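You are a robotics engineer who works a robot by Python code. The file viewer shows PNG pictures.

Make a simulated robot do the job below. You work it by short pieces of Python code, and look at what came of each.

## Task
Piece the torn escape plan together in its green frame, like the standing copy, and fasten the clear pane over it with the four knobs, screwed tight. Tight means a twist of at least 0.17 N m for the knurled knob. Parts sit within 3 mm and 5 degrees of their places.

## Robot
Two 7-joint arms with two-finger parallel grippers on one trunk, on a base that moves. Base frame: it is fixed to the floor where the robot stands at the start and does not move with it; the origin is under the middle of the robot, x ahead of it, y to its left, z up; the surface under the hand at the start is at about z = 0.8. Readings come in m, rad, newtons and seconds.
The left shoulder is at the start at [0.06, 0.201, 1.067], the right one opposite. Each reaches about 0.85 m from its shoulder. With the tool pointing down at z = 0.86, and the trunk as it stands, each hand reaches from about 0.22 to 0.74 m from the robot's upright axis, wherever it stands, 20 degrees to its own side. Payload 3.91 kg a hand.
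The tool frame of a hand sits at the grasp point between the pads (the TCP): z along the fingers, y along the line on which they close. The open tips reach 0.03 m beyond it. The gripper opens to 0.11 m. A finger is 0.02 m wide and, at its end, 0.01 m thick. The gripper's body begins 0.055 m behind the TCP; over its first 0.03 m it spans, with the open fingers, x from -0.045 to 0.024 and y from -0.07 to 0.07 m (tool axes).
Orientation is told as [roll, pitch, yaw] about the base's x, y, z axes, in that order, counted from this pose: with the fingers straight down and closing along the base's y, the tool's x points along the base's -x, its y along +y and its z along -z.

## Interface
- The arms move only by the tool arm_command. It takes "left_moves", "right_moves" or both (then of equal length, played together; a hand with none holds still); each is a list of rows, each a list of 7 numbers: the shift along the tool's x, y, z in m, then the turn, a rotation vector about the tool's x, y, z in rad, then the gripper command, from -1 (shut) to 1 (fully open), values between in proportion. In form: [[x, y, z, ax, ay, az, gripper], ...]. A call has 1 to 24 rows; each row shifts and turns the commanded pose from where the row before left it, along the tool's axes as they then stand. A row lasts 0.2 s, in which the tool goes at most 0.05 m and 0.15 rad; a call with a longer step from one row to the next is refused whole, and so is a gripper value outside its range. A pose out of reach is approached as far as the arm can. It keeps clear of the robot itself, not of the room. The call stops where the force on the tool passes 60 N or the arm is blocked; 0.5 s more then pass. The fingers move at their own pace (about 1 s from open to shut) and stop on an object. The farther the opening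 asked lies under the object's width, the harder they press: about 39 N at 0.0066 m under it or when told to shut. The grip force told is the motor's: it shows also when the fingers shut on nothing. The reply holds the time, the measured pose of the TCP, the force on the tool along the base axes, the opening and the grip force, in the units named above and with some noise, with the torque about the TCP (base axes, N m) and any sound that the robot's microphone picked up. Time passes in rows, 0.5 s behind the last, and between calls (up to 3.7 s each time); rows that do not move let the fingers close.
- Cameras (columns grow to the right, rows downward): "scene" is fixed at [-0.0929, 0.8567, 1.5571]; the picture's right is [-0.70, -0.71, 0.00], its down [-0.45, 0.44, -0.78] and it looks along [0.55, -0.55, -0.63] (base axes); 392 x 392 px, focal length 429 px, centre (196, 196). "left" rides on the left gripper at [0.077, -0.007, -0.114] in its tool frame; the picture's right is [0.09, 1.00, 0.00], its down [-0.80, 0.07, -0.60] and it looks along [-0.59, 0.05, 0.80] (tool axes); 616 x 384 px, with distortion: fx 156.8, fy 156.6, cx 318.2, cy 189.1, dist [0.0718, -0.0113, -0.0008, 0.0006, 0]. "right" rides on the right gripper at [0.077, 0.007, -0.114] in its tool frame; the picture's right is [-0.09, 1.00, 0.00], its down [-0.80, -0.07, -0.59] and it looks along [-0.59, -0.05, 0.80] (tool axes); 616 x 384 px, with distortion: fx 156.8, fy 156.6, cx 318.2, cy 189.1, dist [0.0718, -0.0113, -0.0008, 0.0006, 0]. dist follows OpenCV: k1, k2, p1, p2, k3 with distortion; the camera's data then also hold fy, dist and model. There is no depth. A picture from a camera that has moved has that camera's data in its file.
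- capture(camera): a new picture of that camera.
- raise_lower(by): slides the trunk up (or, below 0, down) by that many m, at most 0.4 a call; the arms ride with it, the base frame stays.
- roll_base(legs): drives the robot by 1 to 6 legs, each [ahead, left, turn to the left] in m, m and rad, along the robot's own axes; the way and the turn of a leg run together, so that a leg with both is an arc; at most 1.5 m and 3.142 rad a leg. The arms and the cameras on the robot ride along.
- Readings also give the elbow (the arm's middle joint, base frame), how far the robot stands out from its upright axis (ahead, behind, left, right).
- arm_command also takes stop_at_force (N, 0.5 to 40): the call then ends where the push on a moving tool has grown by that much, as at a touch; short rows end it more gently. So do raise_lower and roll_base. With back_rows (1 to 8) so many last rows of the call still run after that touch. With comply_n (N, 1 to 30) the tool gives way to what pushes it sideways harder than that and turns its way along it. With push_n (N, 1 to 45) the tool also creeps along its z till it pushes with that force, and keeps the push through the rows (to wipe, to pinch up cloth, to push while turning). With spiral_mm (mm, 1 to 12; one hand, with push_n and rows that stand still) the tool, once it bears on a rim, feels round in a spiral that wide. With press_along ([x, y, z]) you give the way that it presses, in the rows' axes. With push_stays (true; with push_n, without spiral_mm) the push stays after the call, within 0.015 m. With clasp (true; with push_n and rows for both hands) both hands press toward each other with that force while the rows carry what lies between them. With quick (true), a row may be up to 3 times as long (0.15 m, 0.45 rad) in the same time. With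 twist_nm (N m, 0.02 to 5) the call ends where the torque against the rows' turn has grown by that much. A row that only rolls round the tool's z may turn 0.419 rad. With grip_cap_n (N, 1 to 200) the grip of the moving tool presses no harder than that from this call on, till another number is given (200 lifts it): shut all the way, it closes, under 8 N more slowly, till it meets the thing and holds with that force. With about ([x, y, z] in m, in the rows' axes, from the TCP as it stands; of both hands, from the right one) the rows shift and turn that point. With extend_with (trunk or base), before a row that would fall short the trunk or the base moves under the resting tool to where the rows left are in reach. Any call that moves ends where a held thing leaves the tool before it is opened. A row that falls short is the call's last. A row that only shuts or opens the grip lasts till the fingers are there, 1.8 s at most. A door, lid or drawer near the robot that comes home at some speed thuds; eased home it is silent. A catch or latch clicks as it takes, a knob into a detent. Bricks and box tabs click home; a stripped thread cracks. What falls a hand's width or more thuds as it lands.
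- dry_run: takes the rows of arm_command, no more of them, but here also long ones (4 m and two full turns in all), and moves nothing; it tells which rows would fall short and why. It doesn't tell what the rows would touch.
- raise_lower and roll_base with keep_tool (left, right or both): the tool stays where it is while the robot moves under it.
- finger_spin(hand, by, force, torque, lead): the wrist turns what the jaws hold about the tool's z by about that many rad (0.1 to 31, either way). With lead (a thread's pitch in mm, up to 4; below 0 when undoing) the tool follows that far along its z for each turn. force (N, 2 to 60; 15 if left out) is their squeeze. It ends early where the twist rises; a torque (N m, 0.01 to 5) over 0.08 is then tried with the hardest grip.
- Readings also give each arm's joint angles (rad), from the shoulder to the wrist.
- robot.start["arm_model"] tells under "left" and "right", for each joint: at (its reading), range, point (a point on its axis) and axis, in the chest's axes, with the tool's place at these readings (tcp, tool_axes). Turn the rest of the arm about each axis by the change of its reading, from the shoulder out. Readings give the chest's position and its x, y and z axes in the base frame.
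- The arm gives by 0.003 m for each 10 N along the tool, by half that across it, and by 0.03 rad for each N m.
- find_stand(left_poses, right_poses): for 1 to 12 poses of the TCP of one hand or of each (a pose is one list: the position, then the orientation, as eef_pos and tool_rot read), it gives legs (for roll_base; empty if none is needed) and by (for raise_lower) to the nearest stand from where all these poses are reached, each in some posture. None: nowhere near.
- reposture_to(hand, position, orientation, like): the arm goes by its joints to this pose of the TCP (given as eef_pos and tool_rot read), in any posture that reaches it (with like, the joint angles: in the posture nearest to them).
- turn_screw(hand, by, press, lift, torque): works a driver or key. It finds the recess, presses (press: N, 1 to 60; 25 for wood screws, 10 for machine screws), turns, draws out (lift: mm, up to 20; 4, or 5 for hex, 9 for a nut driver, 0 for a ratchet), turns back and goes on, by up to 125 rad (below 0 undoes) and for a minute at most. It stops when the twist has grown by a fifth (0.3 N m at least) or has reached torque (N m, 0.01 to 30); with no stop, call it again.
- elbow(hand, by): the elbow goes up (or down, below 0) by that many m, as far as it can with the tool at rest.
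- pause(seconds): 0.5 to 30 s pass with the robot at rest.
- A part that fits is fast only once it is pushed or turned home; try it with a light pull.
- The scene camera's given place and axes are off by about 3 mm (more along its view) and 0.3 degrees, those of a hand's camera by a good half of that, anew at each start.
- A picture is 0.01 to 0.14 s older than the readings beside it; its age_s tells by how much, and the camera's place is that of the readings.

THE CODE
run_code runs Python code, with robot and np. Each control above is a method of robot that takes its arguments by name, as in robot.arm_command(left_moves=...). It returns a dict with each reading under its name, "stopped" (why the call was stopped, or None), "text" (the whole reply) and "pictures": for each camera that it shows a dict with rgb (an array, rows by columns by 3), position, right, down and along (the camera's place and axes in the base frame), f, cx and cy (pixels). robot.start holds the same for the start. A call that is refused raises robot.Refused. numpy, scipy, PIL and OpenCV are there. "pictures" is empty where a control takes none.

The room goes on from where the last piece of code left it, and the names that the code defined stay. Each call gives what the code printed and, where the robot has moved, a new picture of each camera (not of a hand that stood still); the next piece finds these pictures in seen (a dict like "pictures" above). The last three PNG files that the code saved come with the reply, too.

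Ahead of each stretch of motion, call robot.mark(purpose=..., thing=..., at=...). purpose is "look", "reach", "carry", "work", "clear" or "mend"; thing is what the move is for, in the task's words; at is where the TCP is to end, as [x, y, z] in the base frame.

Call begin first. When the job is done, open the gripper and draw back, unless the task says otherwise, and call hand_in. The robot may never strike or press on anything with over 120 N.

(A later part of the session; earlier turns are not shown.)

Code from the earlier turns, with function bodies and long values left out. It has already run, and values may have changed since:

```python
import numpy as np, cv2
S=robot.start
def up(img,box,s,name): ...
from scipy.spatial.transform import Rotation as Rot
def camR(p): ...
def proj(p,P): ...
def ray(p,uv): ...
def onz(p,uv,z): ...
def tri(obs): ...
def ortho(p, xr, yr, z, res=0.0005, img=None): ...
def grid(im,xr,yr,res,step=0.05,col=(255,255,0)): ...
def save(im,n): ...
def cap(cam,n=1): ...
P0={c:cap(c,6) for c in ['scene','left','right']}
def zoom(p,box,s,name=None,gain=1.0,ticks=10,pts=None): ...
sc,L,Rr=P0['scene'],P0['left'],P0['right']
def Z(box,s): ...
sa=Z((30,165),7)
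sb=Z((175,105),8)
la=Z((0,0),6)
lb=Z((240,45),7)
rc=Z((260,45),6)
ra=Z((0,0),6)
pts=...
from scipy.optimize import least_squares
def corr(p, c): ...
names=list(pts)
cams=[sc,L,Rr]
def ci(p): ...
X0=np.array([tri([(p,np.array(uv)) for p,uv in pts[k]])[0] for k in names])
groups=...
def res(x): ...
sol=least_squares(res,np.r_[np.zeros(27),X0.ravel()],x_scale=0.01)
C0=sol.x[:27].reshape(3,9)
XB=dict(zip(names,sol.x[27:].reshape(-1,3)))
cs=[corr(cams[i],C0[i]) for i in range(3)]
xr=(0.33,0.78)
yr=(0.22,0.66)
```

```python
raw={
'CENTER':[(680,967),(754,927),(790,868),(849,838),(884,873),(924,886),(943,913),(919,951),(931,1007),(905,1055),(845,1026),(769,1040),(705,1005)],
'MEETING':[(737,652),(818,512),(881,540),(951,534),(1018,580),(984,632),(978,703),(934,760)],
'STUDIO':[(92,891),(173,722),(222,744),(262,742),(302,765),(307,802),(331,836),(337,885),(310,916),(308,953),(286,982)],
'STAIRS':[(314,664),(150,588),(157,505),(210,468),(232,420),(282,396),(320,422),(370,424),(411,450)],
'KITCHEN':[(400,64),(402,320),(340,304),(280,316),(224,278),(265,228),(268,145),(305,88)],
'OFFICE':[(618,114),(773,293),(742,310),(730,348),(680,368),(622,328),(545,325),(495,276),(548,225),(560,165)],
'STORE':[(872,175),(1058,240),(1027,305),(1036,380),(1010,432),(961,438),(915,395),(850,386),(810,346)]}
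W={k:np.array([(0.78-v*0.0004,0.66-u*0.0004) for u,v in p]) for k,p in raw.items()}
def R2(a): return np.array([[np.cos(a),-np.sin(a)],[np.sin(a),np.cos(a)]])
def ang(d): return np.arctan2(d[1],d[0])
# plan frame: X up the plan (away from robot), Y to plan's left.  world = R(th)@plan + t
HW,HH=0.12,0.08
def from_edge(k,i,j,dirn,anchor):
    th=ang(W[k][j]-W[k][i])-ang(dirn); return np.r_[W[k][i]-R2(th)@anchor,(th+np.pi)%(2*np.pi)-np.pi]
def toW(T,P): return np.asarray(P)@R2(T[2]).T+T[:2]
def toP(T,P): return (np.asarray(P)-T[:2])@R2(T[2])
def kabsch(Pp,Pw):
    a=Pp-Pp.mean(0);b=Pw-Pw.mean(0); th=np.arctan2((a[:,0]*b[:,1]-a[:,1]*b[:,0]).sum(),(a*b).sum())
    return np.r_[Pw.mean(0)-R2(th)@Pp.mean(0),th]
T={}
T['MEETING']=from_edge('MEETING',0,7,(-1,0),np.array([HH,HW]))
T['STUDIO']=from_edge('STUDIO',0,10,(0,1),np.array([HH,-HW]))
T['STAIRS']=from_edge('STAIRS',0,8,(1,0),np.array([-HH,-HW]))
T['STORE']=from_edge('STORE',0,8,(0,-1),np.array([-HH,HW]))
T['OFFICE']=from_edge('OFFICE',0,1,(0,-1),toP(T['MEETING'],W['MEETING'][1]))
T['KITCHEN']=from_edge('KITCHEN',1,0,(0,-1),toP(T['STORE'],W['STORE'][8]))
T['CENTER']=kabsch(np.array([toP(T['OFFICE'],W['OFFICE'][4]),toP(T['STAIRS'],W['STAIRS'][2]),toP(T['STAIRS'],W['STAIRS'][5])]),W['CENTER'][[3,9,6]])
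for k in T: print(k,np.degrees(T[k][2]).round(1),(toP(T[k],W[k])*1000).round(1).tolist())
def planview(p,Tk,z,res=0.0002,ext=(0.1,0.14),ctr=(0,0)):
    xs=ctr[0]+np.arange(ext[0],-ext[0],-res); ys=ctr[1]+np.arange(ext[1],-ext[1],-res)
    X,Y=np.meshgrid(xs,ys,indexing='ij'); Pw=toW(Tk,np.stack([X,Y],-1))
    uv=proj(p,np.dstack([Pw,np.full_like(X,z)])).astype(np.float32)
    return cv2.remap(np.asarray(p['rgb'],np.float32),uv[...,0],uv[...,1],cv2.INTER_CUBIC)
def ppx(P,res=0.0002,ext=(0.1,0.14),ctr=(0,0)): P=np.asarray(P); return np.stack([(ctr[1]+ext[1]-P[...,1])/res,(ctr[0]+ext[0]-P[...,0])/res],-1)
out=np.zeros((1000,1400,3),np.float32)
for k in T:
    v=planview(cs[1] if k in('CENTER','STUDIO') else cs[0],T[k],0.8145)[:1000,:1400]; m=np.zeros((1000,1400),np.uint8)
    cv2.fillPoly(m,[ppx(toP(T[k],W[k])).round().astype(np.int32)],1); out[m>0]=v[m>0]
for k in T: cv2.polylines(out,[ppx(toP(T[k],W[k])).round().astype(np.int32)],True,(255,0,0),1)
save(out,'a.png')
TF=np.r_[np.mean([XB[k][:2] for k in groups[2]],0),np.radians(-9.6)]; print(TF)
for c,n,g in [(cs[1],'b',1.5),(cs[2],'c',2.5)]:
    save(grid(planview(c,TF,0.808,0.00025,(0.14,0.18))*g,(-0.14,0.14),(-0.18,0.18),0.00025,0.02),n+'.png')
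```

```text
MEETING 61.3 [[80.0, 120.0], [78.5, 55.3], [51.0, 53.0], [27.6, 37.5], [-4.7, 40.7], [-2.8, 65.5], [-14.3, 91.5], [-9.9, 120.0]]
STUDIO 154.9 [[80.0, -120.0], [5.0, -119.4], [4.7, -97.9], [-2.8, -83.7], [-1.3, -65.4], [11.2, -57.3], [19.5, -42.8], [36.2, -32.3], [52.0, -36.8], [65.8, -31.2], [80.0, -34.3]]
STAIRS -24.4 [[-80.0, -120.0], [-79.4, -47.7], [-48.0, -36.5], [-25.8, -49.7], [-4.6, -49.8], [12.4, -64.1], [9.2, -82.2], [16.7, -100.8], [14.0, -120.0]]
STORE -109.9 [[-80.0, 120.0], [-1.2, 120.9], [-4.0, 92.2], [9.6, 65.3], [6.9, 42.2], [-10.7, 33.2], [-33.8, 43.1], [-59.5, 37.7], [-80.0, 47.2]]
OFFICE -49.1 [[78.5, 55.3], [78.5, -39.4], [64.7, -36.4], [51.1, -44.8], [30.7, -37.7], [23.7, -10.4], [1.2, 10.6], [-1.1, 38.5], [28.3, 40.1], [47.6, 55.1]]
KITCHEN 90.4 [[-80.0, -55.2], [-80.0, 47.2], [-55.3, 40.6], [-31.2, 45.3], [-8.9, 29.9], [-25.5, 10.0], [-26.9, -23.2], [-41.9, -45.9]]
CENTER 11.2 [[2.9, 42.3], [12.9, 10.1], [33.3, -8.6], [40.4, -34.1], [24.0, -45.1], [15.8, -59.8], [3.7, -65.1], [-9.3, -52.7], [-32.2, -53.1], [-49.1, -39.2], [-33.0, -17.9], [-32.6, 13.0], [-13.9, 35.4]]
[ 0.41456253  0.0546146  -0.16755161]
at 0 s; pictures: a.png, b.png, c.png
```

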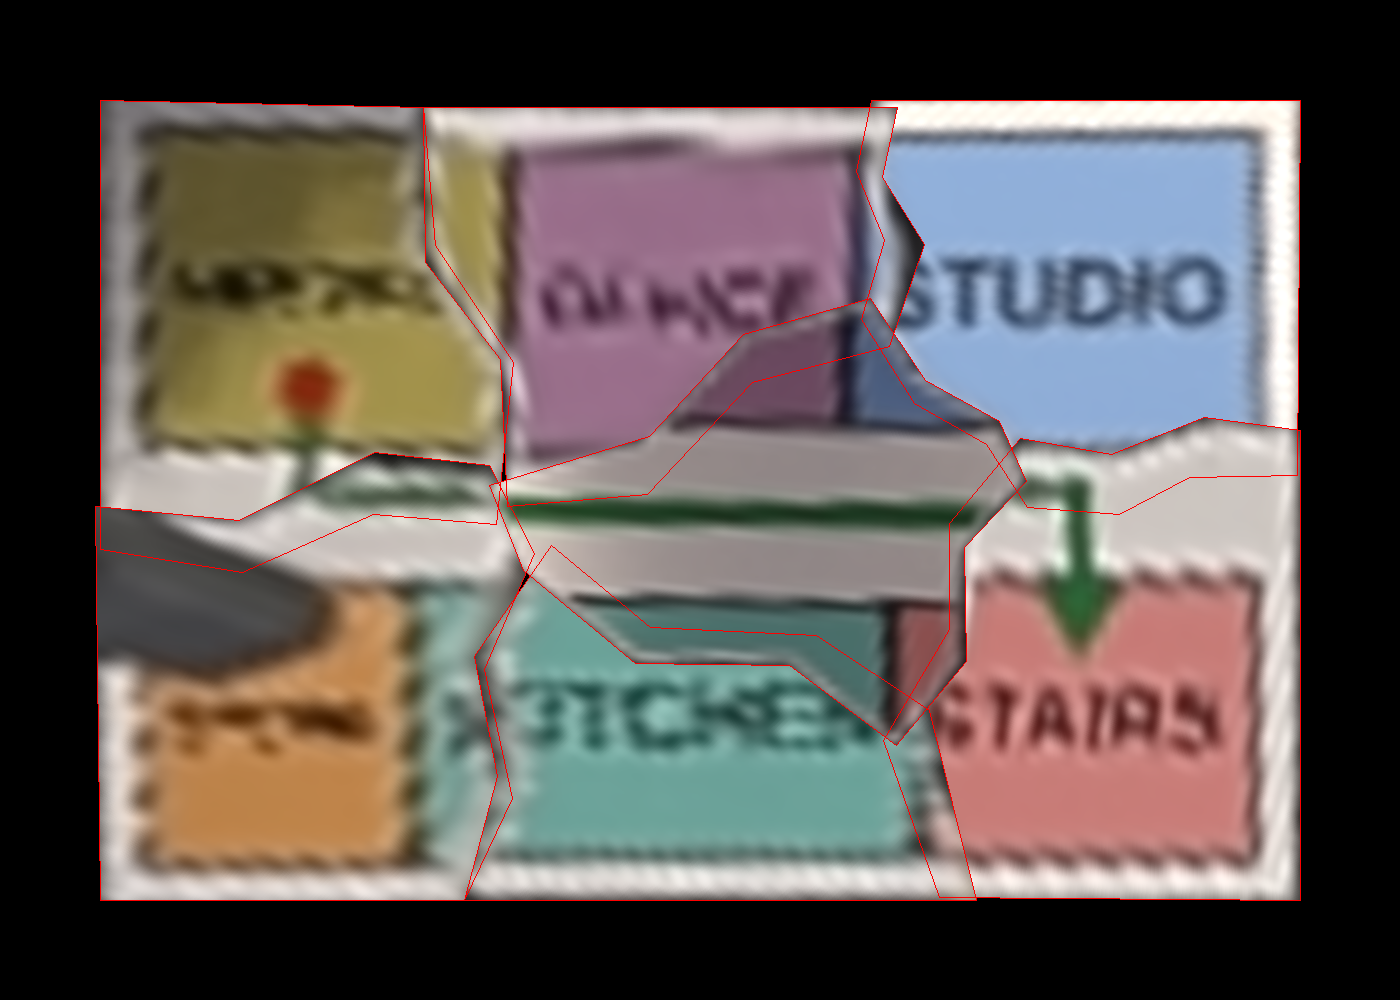

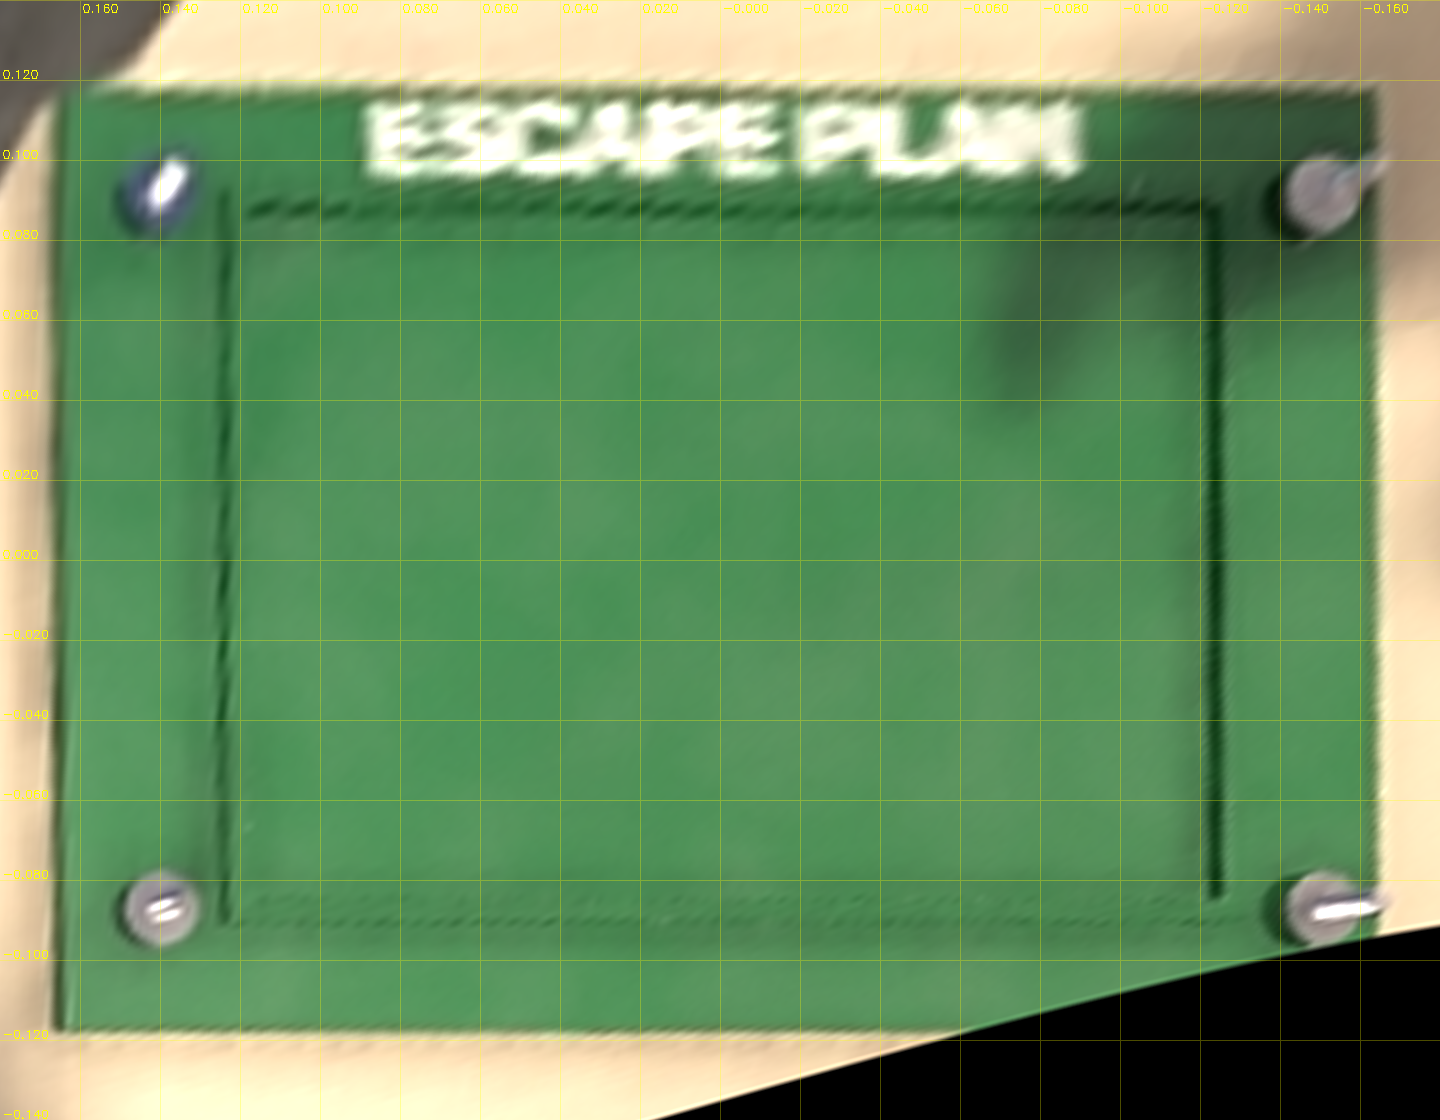

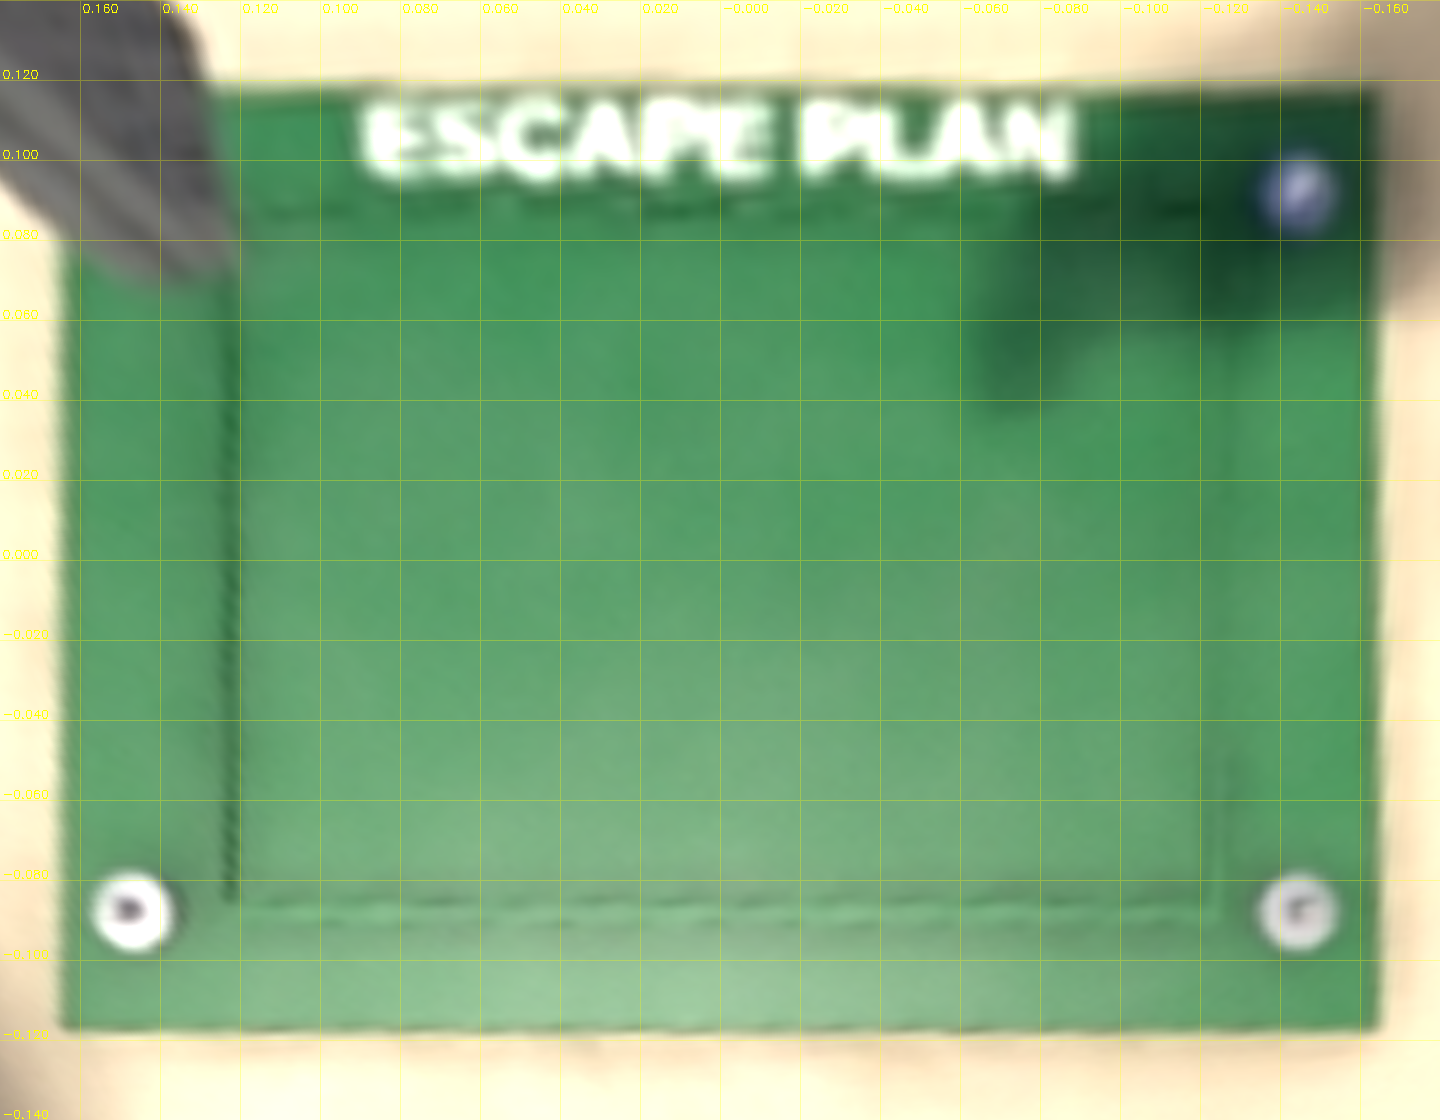

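```python
RD=np.diag([-1.,1,-1])
def Rtool(yaw,roll=0,pitch=0): return Rot.from_euler('xyz',[roll,pitch,yaw]).as_matrix()@RD
def rpy(R): return Rot.from_matrix(R@RD).as_euler('xyz')
AM=S['arm_model']
def fk(h,q,full=False):
    m=AM[h]; R=np.eye(3); t=np.zeros(3); js=[]
    for i in range(7):
        a=np.array(m['axis'][i]);a/=np.linalg.norm(a);p=np.array(m['point'][i])
        js.append(R@p+t)
        Ri=Rot.from_rotvec(a*(q[i]-m['at'][i])).as_matrix()
        t=t+R@(p-Ri@p);R=R@Ri
    P=R@np.array(m['tcp'])+t; A=R@np.array(m['tool_axes']).T
    return (P,A,js) if full else (P,A)
def ik(h,P,R,base,q0=None,cz=1.0676):
    Rb=Rot.from_euler('z',base[2]).as_matrix(); Pl=Rb.T@(np.array(P)-[base[0],base[1],cz]); Rl=Rb.T@R
    m=AM[h]; q0=np.array(m['at'] if q0 is None else q0); lo,hi=np.array(m['range']).T
    def f(q):
        p,A=fk(h,q); return np.r_[(p-Pl)*10,Rot.from_matrix(A@Rl.T).as_rotvec(),(q-q0)*0.005]
    s=least_squares(f,np.clip(q0,lo+1e-3,hi-1e-3),bounds=(lo,hi)); return s.x,np.linalg.norm(s.fun[:6])
HH=0.085
pick={'MEETING':(0.525,0.312,-28.7),'OFFICE':(0.675,0.405,-139.1),'STUDIO':(0.44,0.572,64.9),'STORE':(0.66,0.29,-109.9),'KITCHEN':(0.70,0.528,0.4),'STAIRS':(0.58,0.545,-24.4),'CENTER':(0.40,0.335,-79)}
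place={'MEETING':(0.042,0.085,-90),'OFFICE':(0.05,0.0,-90),'STUDIO':(0.045,-0.08,-90),'STORE':(-0.042,0.08,0),'KITCHEN':(-0.058,0,-90),'STAIRS':(-0.025,-0.085,0),'CENTER':(0,-0.01,-90)}
for base in [(0.05,0.17,np.radians(-9.6)),(0.06,0.13,np.radians(-9.6)),(0.05,0.22,np.radians(-9.6))]:
    print(base)
    for k in pick:
        q,e=ik('left',[*pick[k][:2],0.84],Rtool(np.radians(pick[k][2])),base)
        q2,e2=ik('left',[*toW(TF,place[k][:2]),0.84],Rtool(np.radians(place[k][2]-9.6)),base)
        print(k,q.round(2),round(e,3),q2.round(2),round(e2,3))
poses=[[*pick[k][:2],0.84,0,0,np.radians(pick[k][2])] for k in pick]+[[*toW(TF,place[k][:2]),0.84,0,0,np.radians(place[k][2]-9.6)] for k in ['MEETING','STUDIO','STORE','STAIRS','KITCHEN']]
print(robot.find_stand(left_poses=[[float(v) for v in p] for p in poses])['text'])
zoom(P0['scene'],(250,0,392,392),3.5,'a.png',gain=1.5,ticks=20)
zoom(P0['right'],(0,0,616,384),2.4,'b.png',gain=1.6,ticks=20)
```

```text
(0.05, 0.17, np.float64(-0.16755160819145562))
MEETING [-0.03  0.74 -0.12  1.87 -0.5   0.58  0.03] 0.0 [-0.25  0.93  0.19  1.82 -0.78  0.71 -0.52] 0.0
OFFICE [ 0.41  0.97  0.29  1.2  -0.69  1.02 -2.13] 0.0 [-0.41  1.06  0.2   1.62 -0.7   0.79 -0.47] 0.0
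STUDIO [ 0.37  0.53 -0.51  1.94  0.01  0.48  0.5 ] 0.0 [-0.56  1.19  0.21  1.41 -0.62  0.88 -0.43] 0.0
STORE [ 0.17  1.01  0.21  1.27 -0.66  0.97 -1.4 ] 0.0 [-0.79  0.88 -0.33  2.08 -0.11  0.39  0.66] 0.0
KITCHEN [ 0.41  1.02 -0.1   0.91 -0.26  1.07 -0.17] 0.0 [-0.57  0.97  0.18  1.95 -0.78  0.62 -0.15] 0.0
STAIRS [ 0.53  0.72 -0.05  1.49 -0.38  0.77 -0.56] 0.0 [-0.93  1.13 -0.17  1.61 -0.12  0.67  0.95] 0.0
CENTER [ 0.07  0.56 -0.04  2.32 -0.99  0.4  -0.37] 0.0 [-0.49  1.03  0.2   1.76 -0.73  0.72 -0.32] 0.0
(0.06, 0.13, np.float64(-0.16755160819145562))
MEETING [ 0.06  0.68 -0.13  1.92 -0.52  0.55 -0.05] 0.0 [-0.18  0.85  0.18  1.93 -0.83  0.65 -0.53] 0.0
OFFICE [ 0.49  0.94  0.3   1.23 -0.69  1.   -2.2 ] 0.0 [-0.35  0.99  0.2   1.76 -0.75  0.73 -0.45] 0.0
STUDIO [ 0.51  0.52 -0.47  1.87  0.02  0.52  0.39] 0.0 [-0.51  1.11  0.21  1.58 -0.67  0.81 -0.39] 0.0
STORE [ 0.25  0.95  0.22  1.34 -0.67  0.94 -1.45] 0.0 [-0.76  0.83 -0.38  2.2  -0.09  0.32  0.57] 0.0
KITCHEN [ 0.48  1.01 -0.09  0.88 -0.25  1.08 -0.25] 0.0 [-0.53  0.9   0.16  2.09 -0.85  0.54 -0.11] 0.0
STAIRS [ 0.61  0.72 -0.04  1.45 -0.36  0.79 -0.67] 0.0 [-0.94  1.06 -0.21  1.78 -0.1   0.58  0.9 ] 0.0
CENTER [ 0.2   0.5  -0.06  2.35 -1.01  0.37 -0.5 ] 0.0 [-0.44  0.95  0.19  1.9  -0.78  0.65 -0.29] 0.0
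(0.05, 0.22, np.float64(-0.16755160819145562))
MEETING [-0.15  0.79 -0.12  1.83 -0.48  0.6   0.13] 0.0 [-0.34  1.01  0.2   1.7  -0.73  0.76 -0.49] 0.0
OFFICE [ 0.32  1.    0.29  1.21 -0.71  1.01 -2.03] 0.0 [-0.49  1.15  0.21  1.46 -0.64  0.86 -0.47] 0.0
STUDIO [ 0.19  0.54 -0.58  2.04  0.03  0.42  0.61] 0.0 [-0.64  1.3   0.21  1.21 -0.56  0.97 -0.45] 0.0
STORE [ 0.08  1.06  0.21  1.22 -0.65  0.99 -1.32] 0.0 [-0.84  0.95 -0.28  1.96 -0.11  0.47  0.76] 0.0
KITCHEN [ 0.32  1.01 -0.11  0.99 -0.27  1.03 -0.07] 0.0 [-0.63  1.05  0.21  1.79 -0.71  0.69 -0.17] 0.0
STAIRS [ 0.42  0.72 -0.06  1.57 -0.41  0.74 -0.43] 0.0 [-0.95  1.22 -0.13  1.42 -0.14  0.78  1.  ] 0.0
CENTER [-0.09  0.63 -0.02  2.29 -0.96  0.41 -0.22] 0.0 [-0.56  1.12  0.21  1.6  -0.67  0.79 -0.33] 0.0
legs: [[0.225, 0.0, 0.0]]
by: -0.2
at 0 s; pictures: scene, a.png, b.png
```

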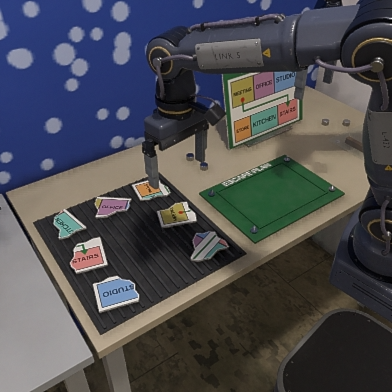

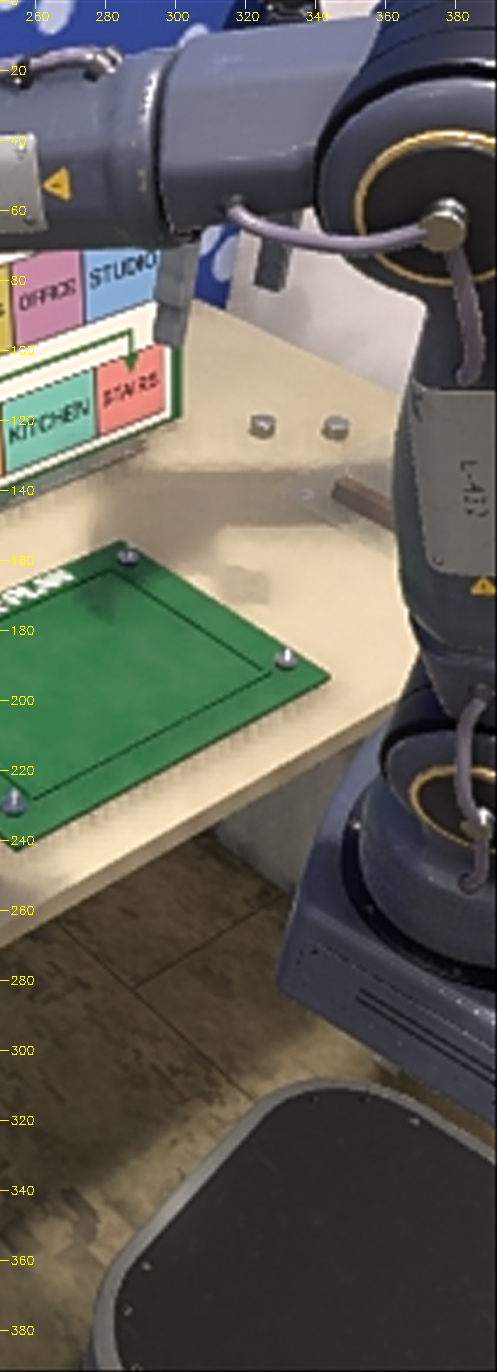

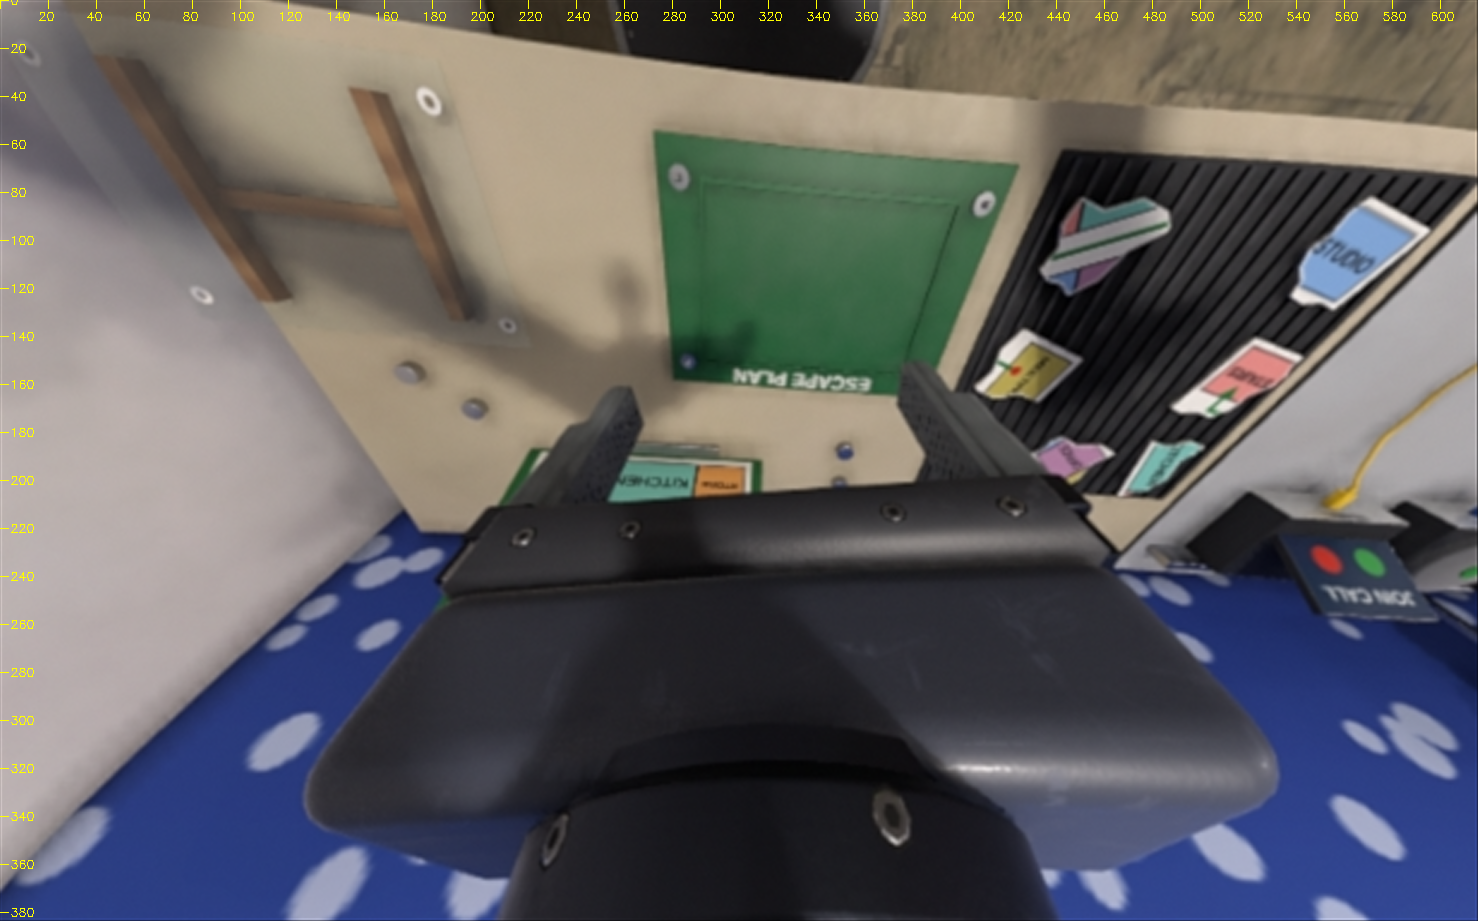

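```python
TT=np.array([0,0,np.radians(-9.6)])
def tab(X): X=np.asarray(X); return np.c_[toP(TT,X.reshape(-1,3)[:,:2]),X.reshape(-1,3)[:,2]].round(4)
# wall corner: intersect horizontal bearings
d1=ray(cs[0],[(315,82),(319,2)]); d2=ray(cs[2],[(167,213),(2,370)])
print(np.degrees(np.arctan2(d1[:,1],d1[:,0])),np.degrees(np.arctan2(d2[:,1],d2[:,0])))
t=np.linalg.solve(np.c_[d1[0,:2],-d2[0,:2]],(cs[2]['position']-cs[0]['position'])[:2]); Xc=cs[0]['position']+t[0]*d1[0]; print('wall corner',Xc,tab(Xc))
for z in (0.8,0.85,0.9): print('trunk corner',onz(cs[0],[(329,281),(336,245)],z).round(3))
for z in (0.15,0.25,0.3): print('base',onz(cs[0],[(280,365),(325,315)],z).round(3))
print('table edge',tab(onz(cs[2],[(205,14.5),(440,41.5),(175,220.5),(31,10)],0.80)))
print('rings',tab(onz(cs[2],[ra(69,133),ra(1072,252),ra(503,737),ra(1268,813)],0.8215)))
print('pane corners',tab(onz(cs[2],[ra(1096,145),ra(1332,868)],0.8215)))
print('frame',tab([*TF[:2],0.807]))
print('knobs',tab([XB['knob1'],XB['knob3'],XB['knob4']]),tab(onz(cs[0],[sb(117,398)],0.8133)))
print('copy top-left',tab(tri([(cs[0],np.array((227.8,80))),(cs[1],np.array((75.3,259.7)))])[0]),tab(tri([(cs[0],np.array(sb(438,348))),(cs[1],np.array((163,182.5)))])[0]))
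```

```text
[-61.35549232 -60.05805266] [-56.91536497 -56.88076198]
wall corner [ 0.75069116 -0.68585954  0.7873449 ] [[ 0.8546 -0.5511  0.7873]]
trunk corner [[0.137 0.207 0.8  ]
 [0.185 0.097 0.8  ]]
trunk corner [[0.122 0.25  0.85 ]
 [0.167 0.148 0.85 ]]
trunk corner [[0.107 0.293 0.9  ]
 [0.148 0.198 0.9  ]]
base [[ 0.254  0.094  0.15 ]
 [ 0.255 -0.196  0.15 ]]
base [[ 0.229  0.149  0.25 ]
 [ 0.231 -0.121  0.25 ]]
base [[ 0.217  0.176  0.3  ]
 [ 0.218 -0.084  0.3  ]]
table edge [[ 0.2398 -0.1624  0.8   ]
 [ 0.2398  0.3006  0.8   ]
 [ 0.8357 -0.4749  0.8   ]
 [ 0.2652 -0.4767  0.8   ]]
rings [[ 0.2854 -0.5021  0.8215]
 [ 0.2845 -0.215   0.8215]
 [ 0.4619 -0.502   0.8215]
 [ 0.4618 -0.2154  0.8215]]
pane corners [[ 0.2592 -0.1967  0.8215]
 [ 0.4848 -0.1954  0.8215]]
frame [[0.3996 0.123  0.807 ]]
knobs [[ 0.6117  0.2007  0.8133]
 [ 0.5823 -0.2987  0.8133]
 [ 0.5373 -0.3553  0.8133]] [[0.6776 0.2067 0.8133]]
copy top-left [[0.6918 0.0593 1.0147]] [[0.6347 0.0832 0.8124]]
at 0 s; pictures: none, as the robot has not moved
```

```python
LOG=[S]
def show(r,hs=('left',)):
    print('stopped:',r['stopped'],'clock',r.get('clock'))
    for h in hs: print(h,r[h+'_eef_pos'],r[h+'_tool_rot'],'F',r[h+'_contact_force'],'T',r[h+'_wrist_torque'],'w',r[h+'_grip_width'],r[h+'_gripper_force'],'q',r[h+'_joint angles'])
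    for l in r['text'].split('\n'):
        if l.split(':')[0] not in S and l.strip(): print('  >',l)
th=np.radians(-9.6); goal=toW(TT,(0.03,0.19)); leg=R2(-th/2)@goal
robot.mark(purpose='reach',thing='torn pieces of the escape plan',at=[*map(float,goal+R2(th)@np.array([0.407,0.408])),1.094])
r=robot.roll_base(legs=[[float(leg[0]),float(leg[1]),float(th)]]); LOG.append(r); print(r['text']); print(r['pictures'].keys())
P1={c:cap(c,6) for c in ['scene','left','right']}
for c in ['left','right']: print(c,[q['position'] for q in P1[c]['all']][::5],P1[c]['right'],P1[c]['along'])
```

```text
clock: 1.9
left_eef_pos: [0.5279, 0.5214, 1.0945]
left_tool_rot: [-0.002, 0.0, -0.161]
left_contact_force: [0.1, -0.2, -0.1]
left_wrist_torque: [0.02, -0.02, -0.02]
left_grip_width: 0.1101
left_gripper_force: 0.1
left_joint angles: [0.232, 0.161, -0.099, 1.553, -0.325, 1.325, -0.265]
left_elbow: [0.2239, 0.4879, 1.3774]
right_eef_pos: [0.433, 0.1234, 1.1366]
right_tool_rot: [-0.002, 0.002, -0.161]
right_contact_force: [0.6, 0.1, -0.2]
right_wrist_torque: [0.02, -0.01, -0.04]
right_grip_width: 0.1097
right_gripper_force: 0.1
right_joint angles: [-0.785, 0.414, -0.072, 1.548, -0.236, 1.421, 0.778]
right_elbow: [0.1806, -0.0553, 1.3901]
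trunk travel left (down, up): [-0.511, 0.079]
robot x, y, heading: [0.0602, 0.1844, -0.162]
stands out: [0.452, 0.287, 0.478, 0.298]
chest position: [0.0634, 0.1836, 1.0662]
chest axes: [[0.9869, -0.1613, -0.0016], [0.1613, 0.9869, -0.0012], [0.0017, 0.0009, 1.0]]
dict_keys([])
left [array([0.4525, 0.528 , 1.2091]), array([0.4525, 0.528 , 1.2091])] [ 0.0726  0.9974 -0.0013] [ 0.5916 -0.0441 -0.805 ]
right [array([0.3587, 0.1418, 1.2539]), array([0.3587, 0.1418, 1.2539])] [ 0.2473  0.9689 -0.0034] [ 0.5734 -0.1492 -0.8056]
at 2 s; pictures: scene, right, left
```

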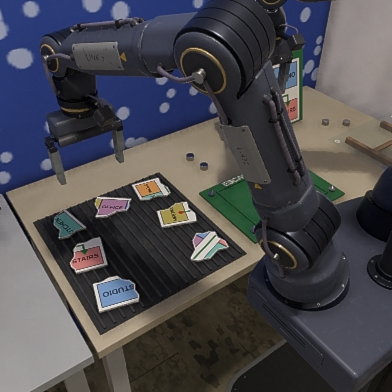

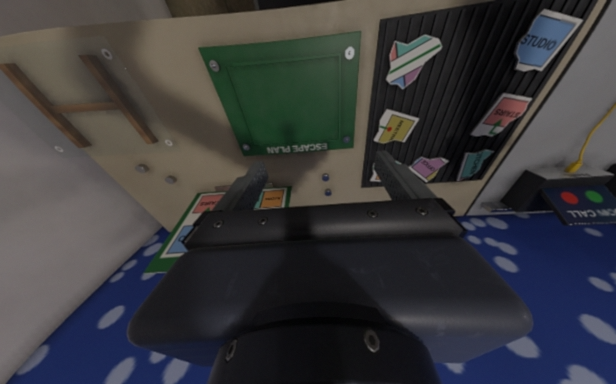

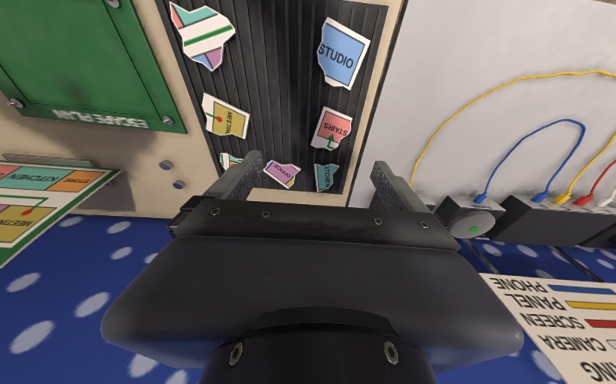

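```python
MOUNT={}; PAIRS={'left':[],'right':[]}
def addpair(h,r,p): PAIRS[h].append((np.array(r[h+'_eef_pos']),Rtool(r[h+'_tool_rot'][2],*r[h+'_tool_rot'][:2]),p['position'].copy(),camR(p)))
for h in ('left','right'):
    addpair(h,S,P0[h]); addpair(h,LOG[1],P1[h])
    Rc=RD.T@camR(P0[h]).T   # columns: camera axes in tool axes
    MOUNT[h]=(np.array([0.077,-0.007 if h=='left' else 0.007,-0.114]),Rc); print(Rc.T.round(4))
def mount_est(h):
    t=np.array([R.T@(c-P) for P,R,c,Rc in PAIRS[h]]); w=np.array([Rot.from_matrix(R.T@Rc.T@MOUNT[h][1].T).as_rotvec() for P,R,c,Rc in PAIRS[h]])
    print(h,len(t),t.mean(0).round(4),t.std(0).round(4),w.mean(0).round(4),w.std(0).round(4)); return t,w
def toolpose(h,p=None):
    if p is None: p=cap(h)
    R=camR(p).T@MOUNT[h][1].T; return p['position']-R@MOUNT[h][0],R
for h in MOUNT:
    mount_est(h); P,R=toolpose(h); print(P.round(4),rpy(R).round(4))
def gw(w): return float(np.clip(w/0.055-1,-1,1))
def rows_from(P0_,R0_,poses,grips):
    rows=[];P,R=np.array(P0_),R0_
    for (Pn,Rn),g in zip(poses,grips):
        rows.append([*map(float,R.T@(Pn-P)),*map(float,Rot.from_matrix(R.T@Rn).as_rotvec()),float(g)]); P,R=Pn,Rn
    return rows
def ease(n,ramp=2.5):
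    i=np.arange(n)+0.5; w=np.minimum(1,np.minimum(i,n-i)/ramp); return np.cumsum(w)/w.sum()
def path(Pa,Ra,Pb,Rb,up0=0,up1=0,dyaw=None,n=None,vmax=0.045,wmax=0.14):
    Pa=np.array(Pa,float);Pb=np.array(Pb,float); ea,eb=rpy(Ra),rpy(Rb); de=eb-ea
    de[2]=(de[2]+np.pi)%(2*np.pi)-np.pi
    if dyaw is not None: de[2]+=2*np.pi*np.round((dyaw-de[2])/(2*np.pi))
    u=np.linspace(0,1,400)[:,None]
    if up0 or up1:
        A=Pa+[0,0,up0];B=Pb+[0,0,up1]; C=(1-u)**3*Pa+3*u*(1-u)**2*A+3*u*u*(1-u)*B+u**3*Pb; f=(3*u*u-2*u**3)[:,0]
    else: C=Pa+u*(Pb-Pa); f=u[:,0]
    cost=np.r_[0,np.cumsum(np.maximum(np.linalg.norm(np.diff(C,axis=0),axis=1)/vmax,np.diff(f)*np.linalg.norm(de)/wmax)+1e-9)]
    if n is None:
        n=1
        while np.diff(np.r_[0,ease(n)]).max()*cost[-1]>1: n+=1
    s=ease(n)*cost[-1]; out=[]
    for v in s:
        P=np.array([np.interp(v,cost,C[:,j]) for j in range(3)]); e=ea+np.interp(v,cost,f)*de
        out.append((P,Rtool(e[2],e[0],e[1])))
    return out
def cmd(**kw):
    r=robot.arm_command(**kw); LOG.append(r)
    for h in ('left','right'):
        if h in r['pictures']: addpair(h,r,r['pictures'][h])
    return r
def move(h,P,R,g,up0=0,up1=0,dyaw=None,dry=False,n=None,vmax=0.045,extra=0,start=None,**kw):
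    Pa,Ra=toolpose(h) if start is None else start
    ps=path(Pa,Ra,P,R,up0,up1,dyaw,n,vmax); ps+=[ps[-1]]*extra
    rows=rows_from(Pa,Ra,ps,[g]*len(ps))
    if dry: print(len(rows),robot.dry_run(**{h+'_moves':rows})['text']); return
    r=cmd(**{h+'_moves':rows},**kw); show(r,(h,)); Pn,Rn=toolpose(h)
    print('rows',len(rows),'at',Pn.round(4),np.degrees(rpy(Rn)).round(2),'err mm',((Pn-P)*1000).round(2),'deg',np.degrees(Rot.from_matrix(Rn@R.T).as_rotvec()).round(2)); return r
# rough plan poses with the true 240 x 170 size
for k,d in {'MEETING':(4.3,0.5),'OFFICE':(7,2),'STUDIO':(5.5,-0.7),'STORE':(-5.7,0.7),'KITCHEN':(-5.7,3),'STAIRS':(-6.5,-0.7),'CENTER':(1,0)}.items():
    T[k]=np.r_[T[k][:2]-R2(T[k][2])@np.array(d)/1000,T[k][2]]
Pl,Rl=toolpose('left');Pr,Rr_=toolpose('right')
gl=np.r_[toW(T['MEETING'],(0.038,0.089)),0.90]; Rgl=Rtool(T['MEETING'][2]-np.pi/2)
gr=np.r_[toW(TT,(0.40,-0.22)),1.09]; Rgr=Rtool(np.radians(-9.6))
pl=path(Pl,Rl,gl,Rgl,0,0.08,n=13); pr=path(Pr,Rr_,gr,Rgr,n=13)
rl=rows_from(Pl,Rl,pl,[1]*13); rr=rows_from(Pr,Rr_,pr,[1]*13)
print(gl,np.abs(rl).max(0),np.abs(rr).max(0)); print(robot.dry_run(left_moves=rl,right_moves=rr)['text'])
```

```text
[[ 0.0875  0.9962 -0.0014]
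 [-0.8014  0.0696 -0.5941]
 [-0.5917  0.0531  0.8044]]
[[-0.0873  0.9962  0.0013]
 [-0.8013 -0.0694 -0.5942]
 [-0.5918 -0.0529  0.8043]]
left 2 [ 0.076  -0.0058 -0.115 ] [0.0005 0.     0.0004] [-0.0006 -0.0011 -0.0004] [0.0014 0.0019 0.0004]
[0.5295 0.5223 1.095 ] [-0.0028  0.0008 -0.1603]
right 2 [ 0.0765  0.0057 -0.1158] [0.     0.0003 0.0014] [-0.0006 -0.0003  0.0008] [0.0004 0.0007 0.0008]
[0.4333 0.1223 1.1397] [-0.0019  0.0024 -0.1625]
[0.52456406 0.30945803 0.9       ] [7.57194743e-03 2.36396584e-02 2.42889501e-02 3.35861211e-04
 5.48925409e-05 3.84814647e-02 1.00000000e+00] [8.11546259e-04 3.89416055e-02 4.76185534e-03 1.80203521e-04
 2.22829008e-04 4.74106518e-04 1.00000000e+00]
every row is in reach
at 2 s; pictures: scene
```

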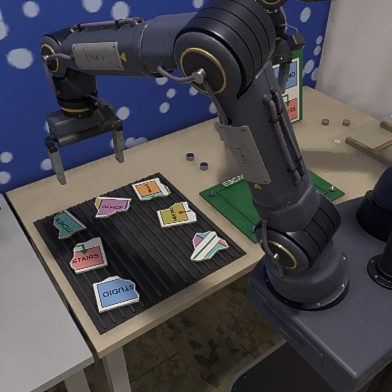

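```python
robot.mark(purpose='reach',thing='plan piece MEETING',at=[float(gl[0]),float(gl[1]),0.841])
r=cmd(left_moves=rl,right_moves=rr); show(r,('left','right'))
P2={c:cap(c,6) for c in ['scene','left','right']}
for h,g in (('left',gl),('right',gr)):
    P,R=toolpose(h); print(P.round(4),(P-g).round(4),rpy(R).round(4), r['pictures'][h]['position'],P2[h]['position']); mount_est(h)
print(rpy(Rgl),r['chest position'])
zoom(P2['left'],(0,0,616,230),2.5,'a.png',ticks=20)
zoom(P2['right'],(0,0,616,300),2.5,'b.png',ticks=20,gain=1.6)
```

```text
stopped: None clock 5.5
left [0.5219, 0.3074, 0.8983] [0.003, 0.002, -0.502] F [0.2, 0.0, 1.1] T [-0.02, 0.01, 0.03] w 0.1101 0.1 q [-0.051, 0.581, -0.003, 1.915, -0.536, 0.735, 0.126]
right [0.3589, -0.2827, 1.0873] [-0.001, -0.002, -0.17] F [-0.5, 0.5, 0.4] T [0.02, -0.02, -0.01] w 0.1097 0.0 q [-0.11, 0.072, -0.517, 1.679, -0.298, 1.267, -0.326]
  > left joints allow a turn about the tool's z of: [3.491, -4.189]
  > right joints allow a turn about the tool's z of: [3.316, -2.618]
Traceback (most recent call last):
  File "code12", line 6, in <module>
    P,R=toolpose(h); print(P.round(4),(P-g).round(4),rpy(R).round(4), r['pictures'][h]['position'],P2[h]['position']); mount_est(h)
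                                                                      ~~~~~~~~~~~~~^^^
KeyError: 'left'
at 6 s; pictures: scene, right, left
```

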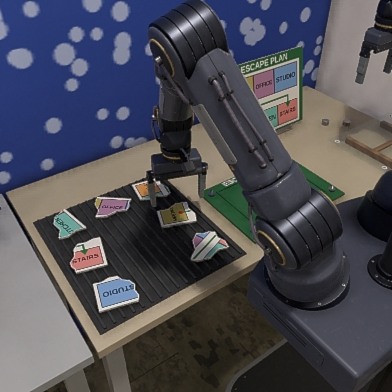

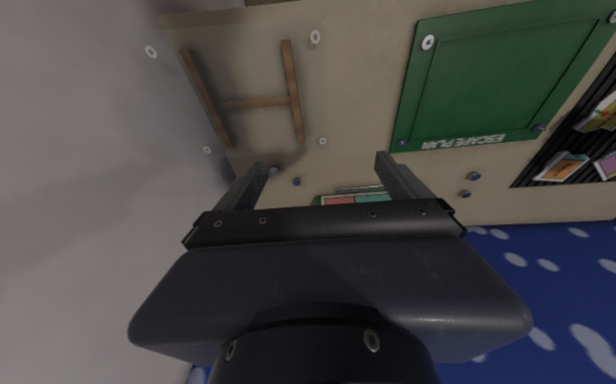

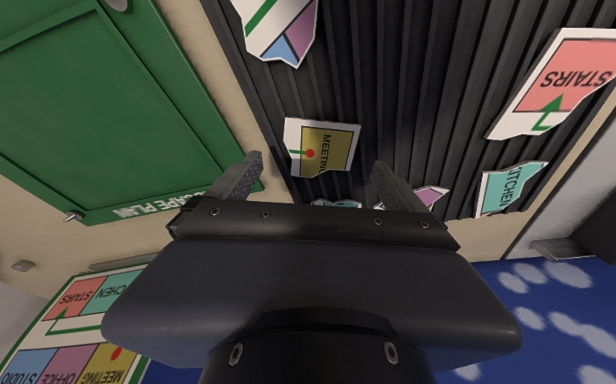

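```python
def cmd(**kw):
    r=robot.arm_command(**kw); LOG.append(r)
    for h in ('left','right'): addpair(h,r,cap(h))
    return r
for h,g in (('left',gl),('right',gr)):
    addpair(h,r,P2[h]); P,R=toolpose(h); print(P.round(4),(P-g).round(4),rpy(R).round(4),[q['position'] for q in P2[h]['all']][::5],seen[h]['position']); print(mount_est(h))
print(rpy(Rgl),r['chest position'])
zoom(P2['left'],(0,0,616,230),2.5,'a.png',ticks=20)
zoom(P2['left'],(220,100,420,220),7.5,'c.png',ticks=10,gain=1.4)
zoom(P2['right'],(0,0,616,384),2.5,'b.png',ticks=20,gain=1.6)
```

```text
[0.5218 0.308  0.8996] [-0.0027 -0.0015 -0.0004] [ 1.700e-03 -2.000e-04 -5.001e-01] [array([0.4508, 0.3386, 1.0136]), array([0.4508, 0.3386, 1.0136])] [0.4508 0.3386 1.0136]
left 3 [ 0.0765 -0.006  -0.115 ] [0.0009 0.0003 0.0003] [ 0.     -0.0015 -0.0009] [0.0014 0.0016 0.0008]
(array([[ 0.07644646, -0.00583073, -0.11535975],
       [ 0.0754829 , -0.00580157, -0.11458863],
       [ 0.07757107, -0.00651581, -0.11516515]]), array([[-1.99999850e-03, -2.99999900e-03,  3.00000000e-06],
       [ 7.53498602e-04,  7.71945006e-04, -7.03466638e-04],
       [ 1.26269513e-03, -2.23159764e-03, -1.86745126e-03]]))
[ 0.3574 -0.2835  1.0875] [-0.0003  0.0001 -0.0025] [ 0.0014 -0.005  -0.1684] [array([ 0.2821, -0.2638,  1.2011]), array([ 0.2821, -0.2638,  1.2011])] [ 0.2821 -0.2638  1.2011]
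right 3 [ 0.0772  0.0056 -0.1152] [0.001  0.0003 0.0014] [-0.0012 -0.0012 -0.    ] [0.001  0.0014 0.0013]
(array([[ 0.07651446,  0.00538557, -0.11442899],
       [ 0.07652318,  0.00601705, -0.11715946],
       [ 0.0786627 ,  0.00552039, -0.11396313]]), array([[-9.99999917e-04, -9.99999917e-04,  5.00000000e-07],
       [-1.03591901e-04,  3.66140094e-04,  1.52928551e-03],
       [-2.44194918e-03, -2.97339658e-03, -1.57117156e-03]]))
[ 0.          0.         -0.50147816] [0.0616, 0.1835, 1.0661]
at 6 s; pictures: a.png, c.png, b.png
```

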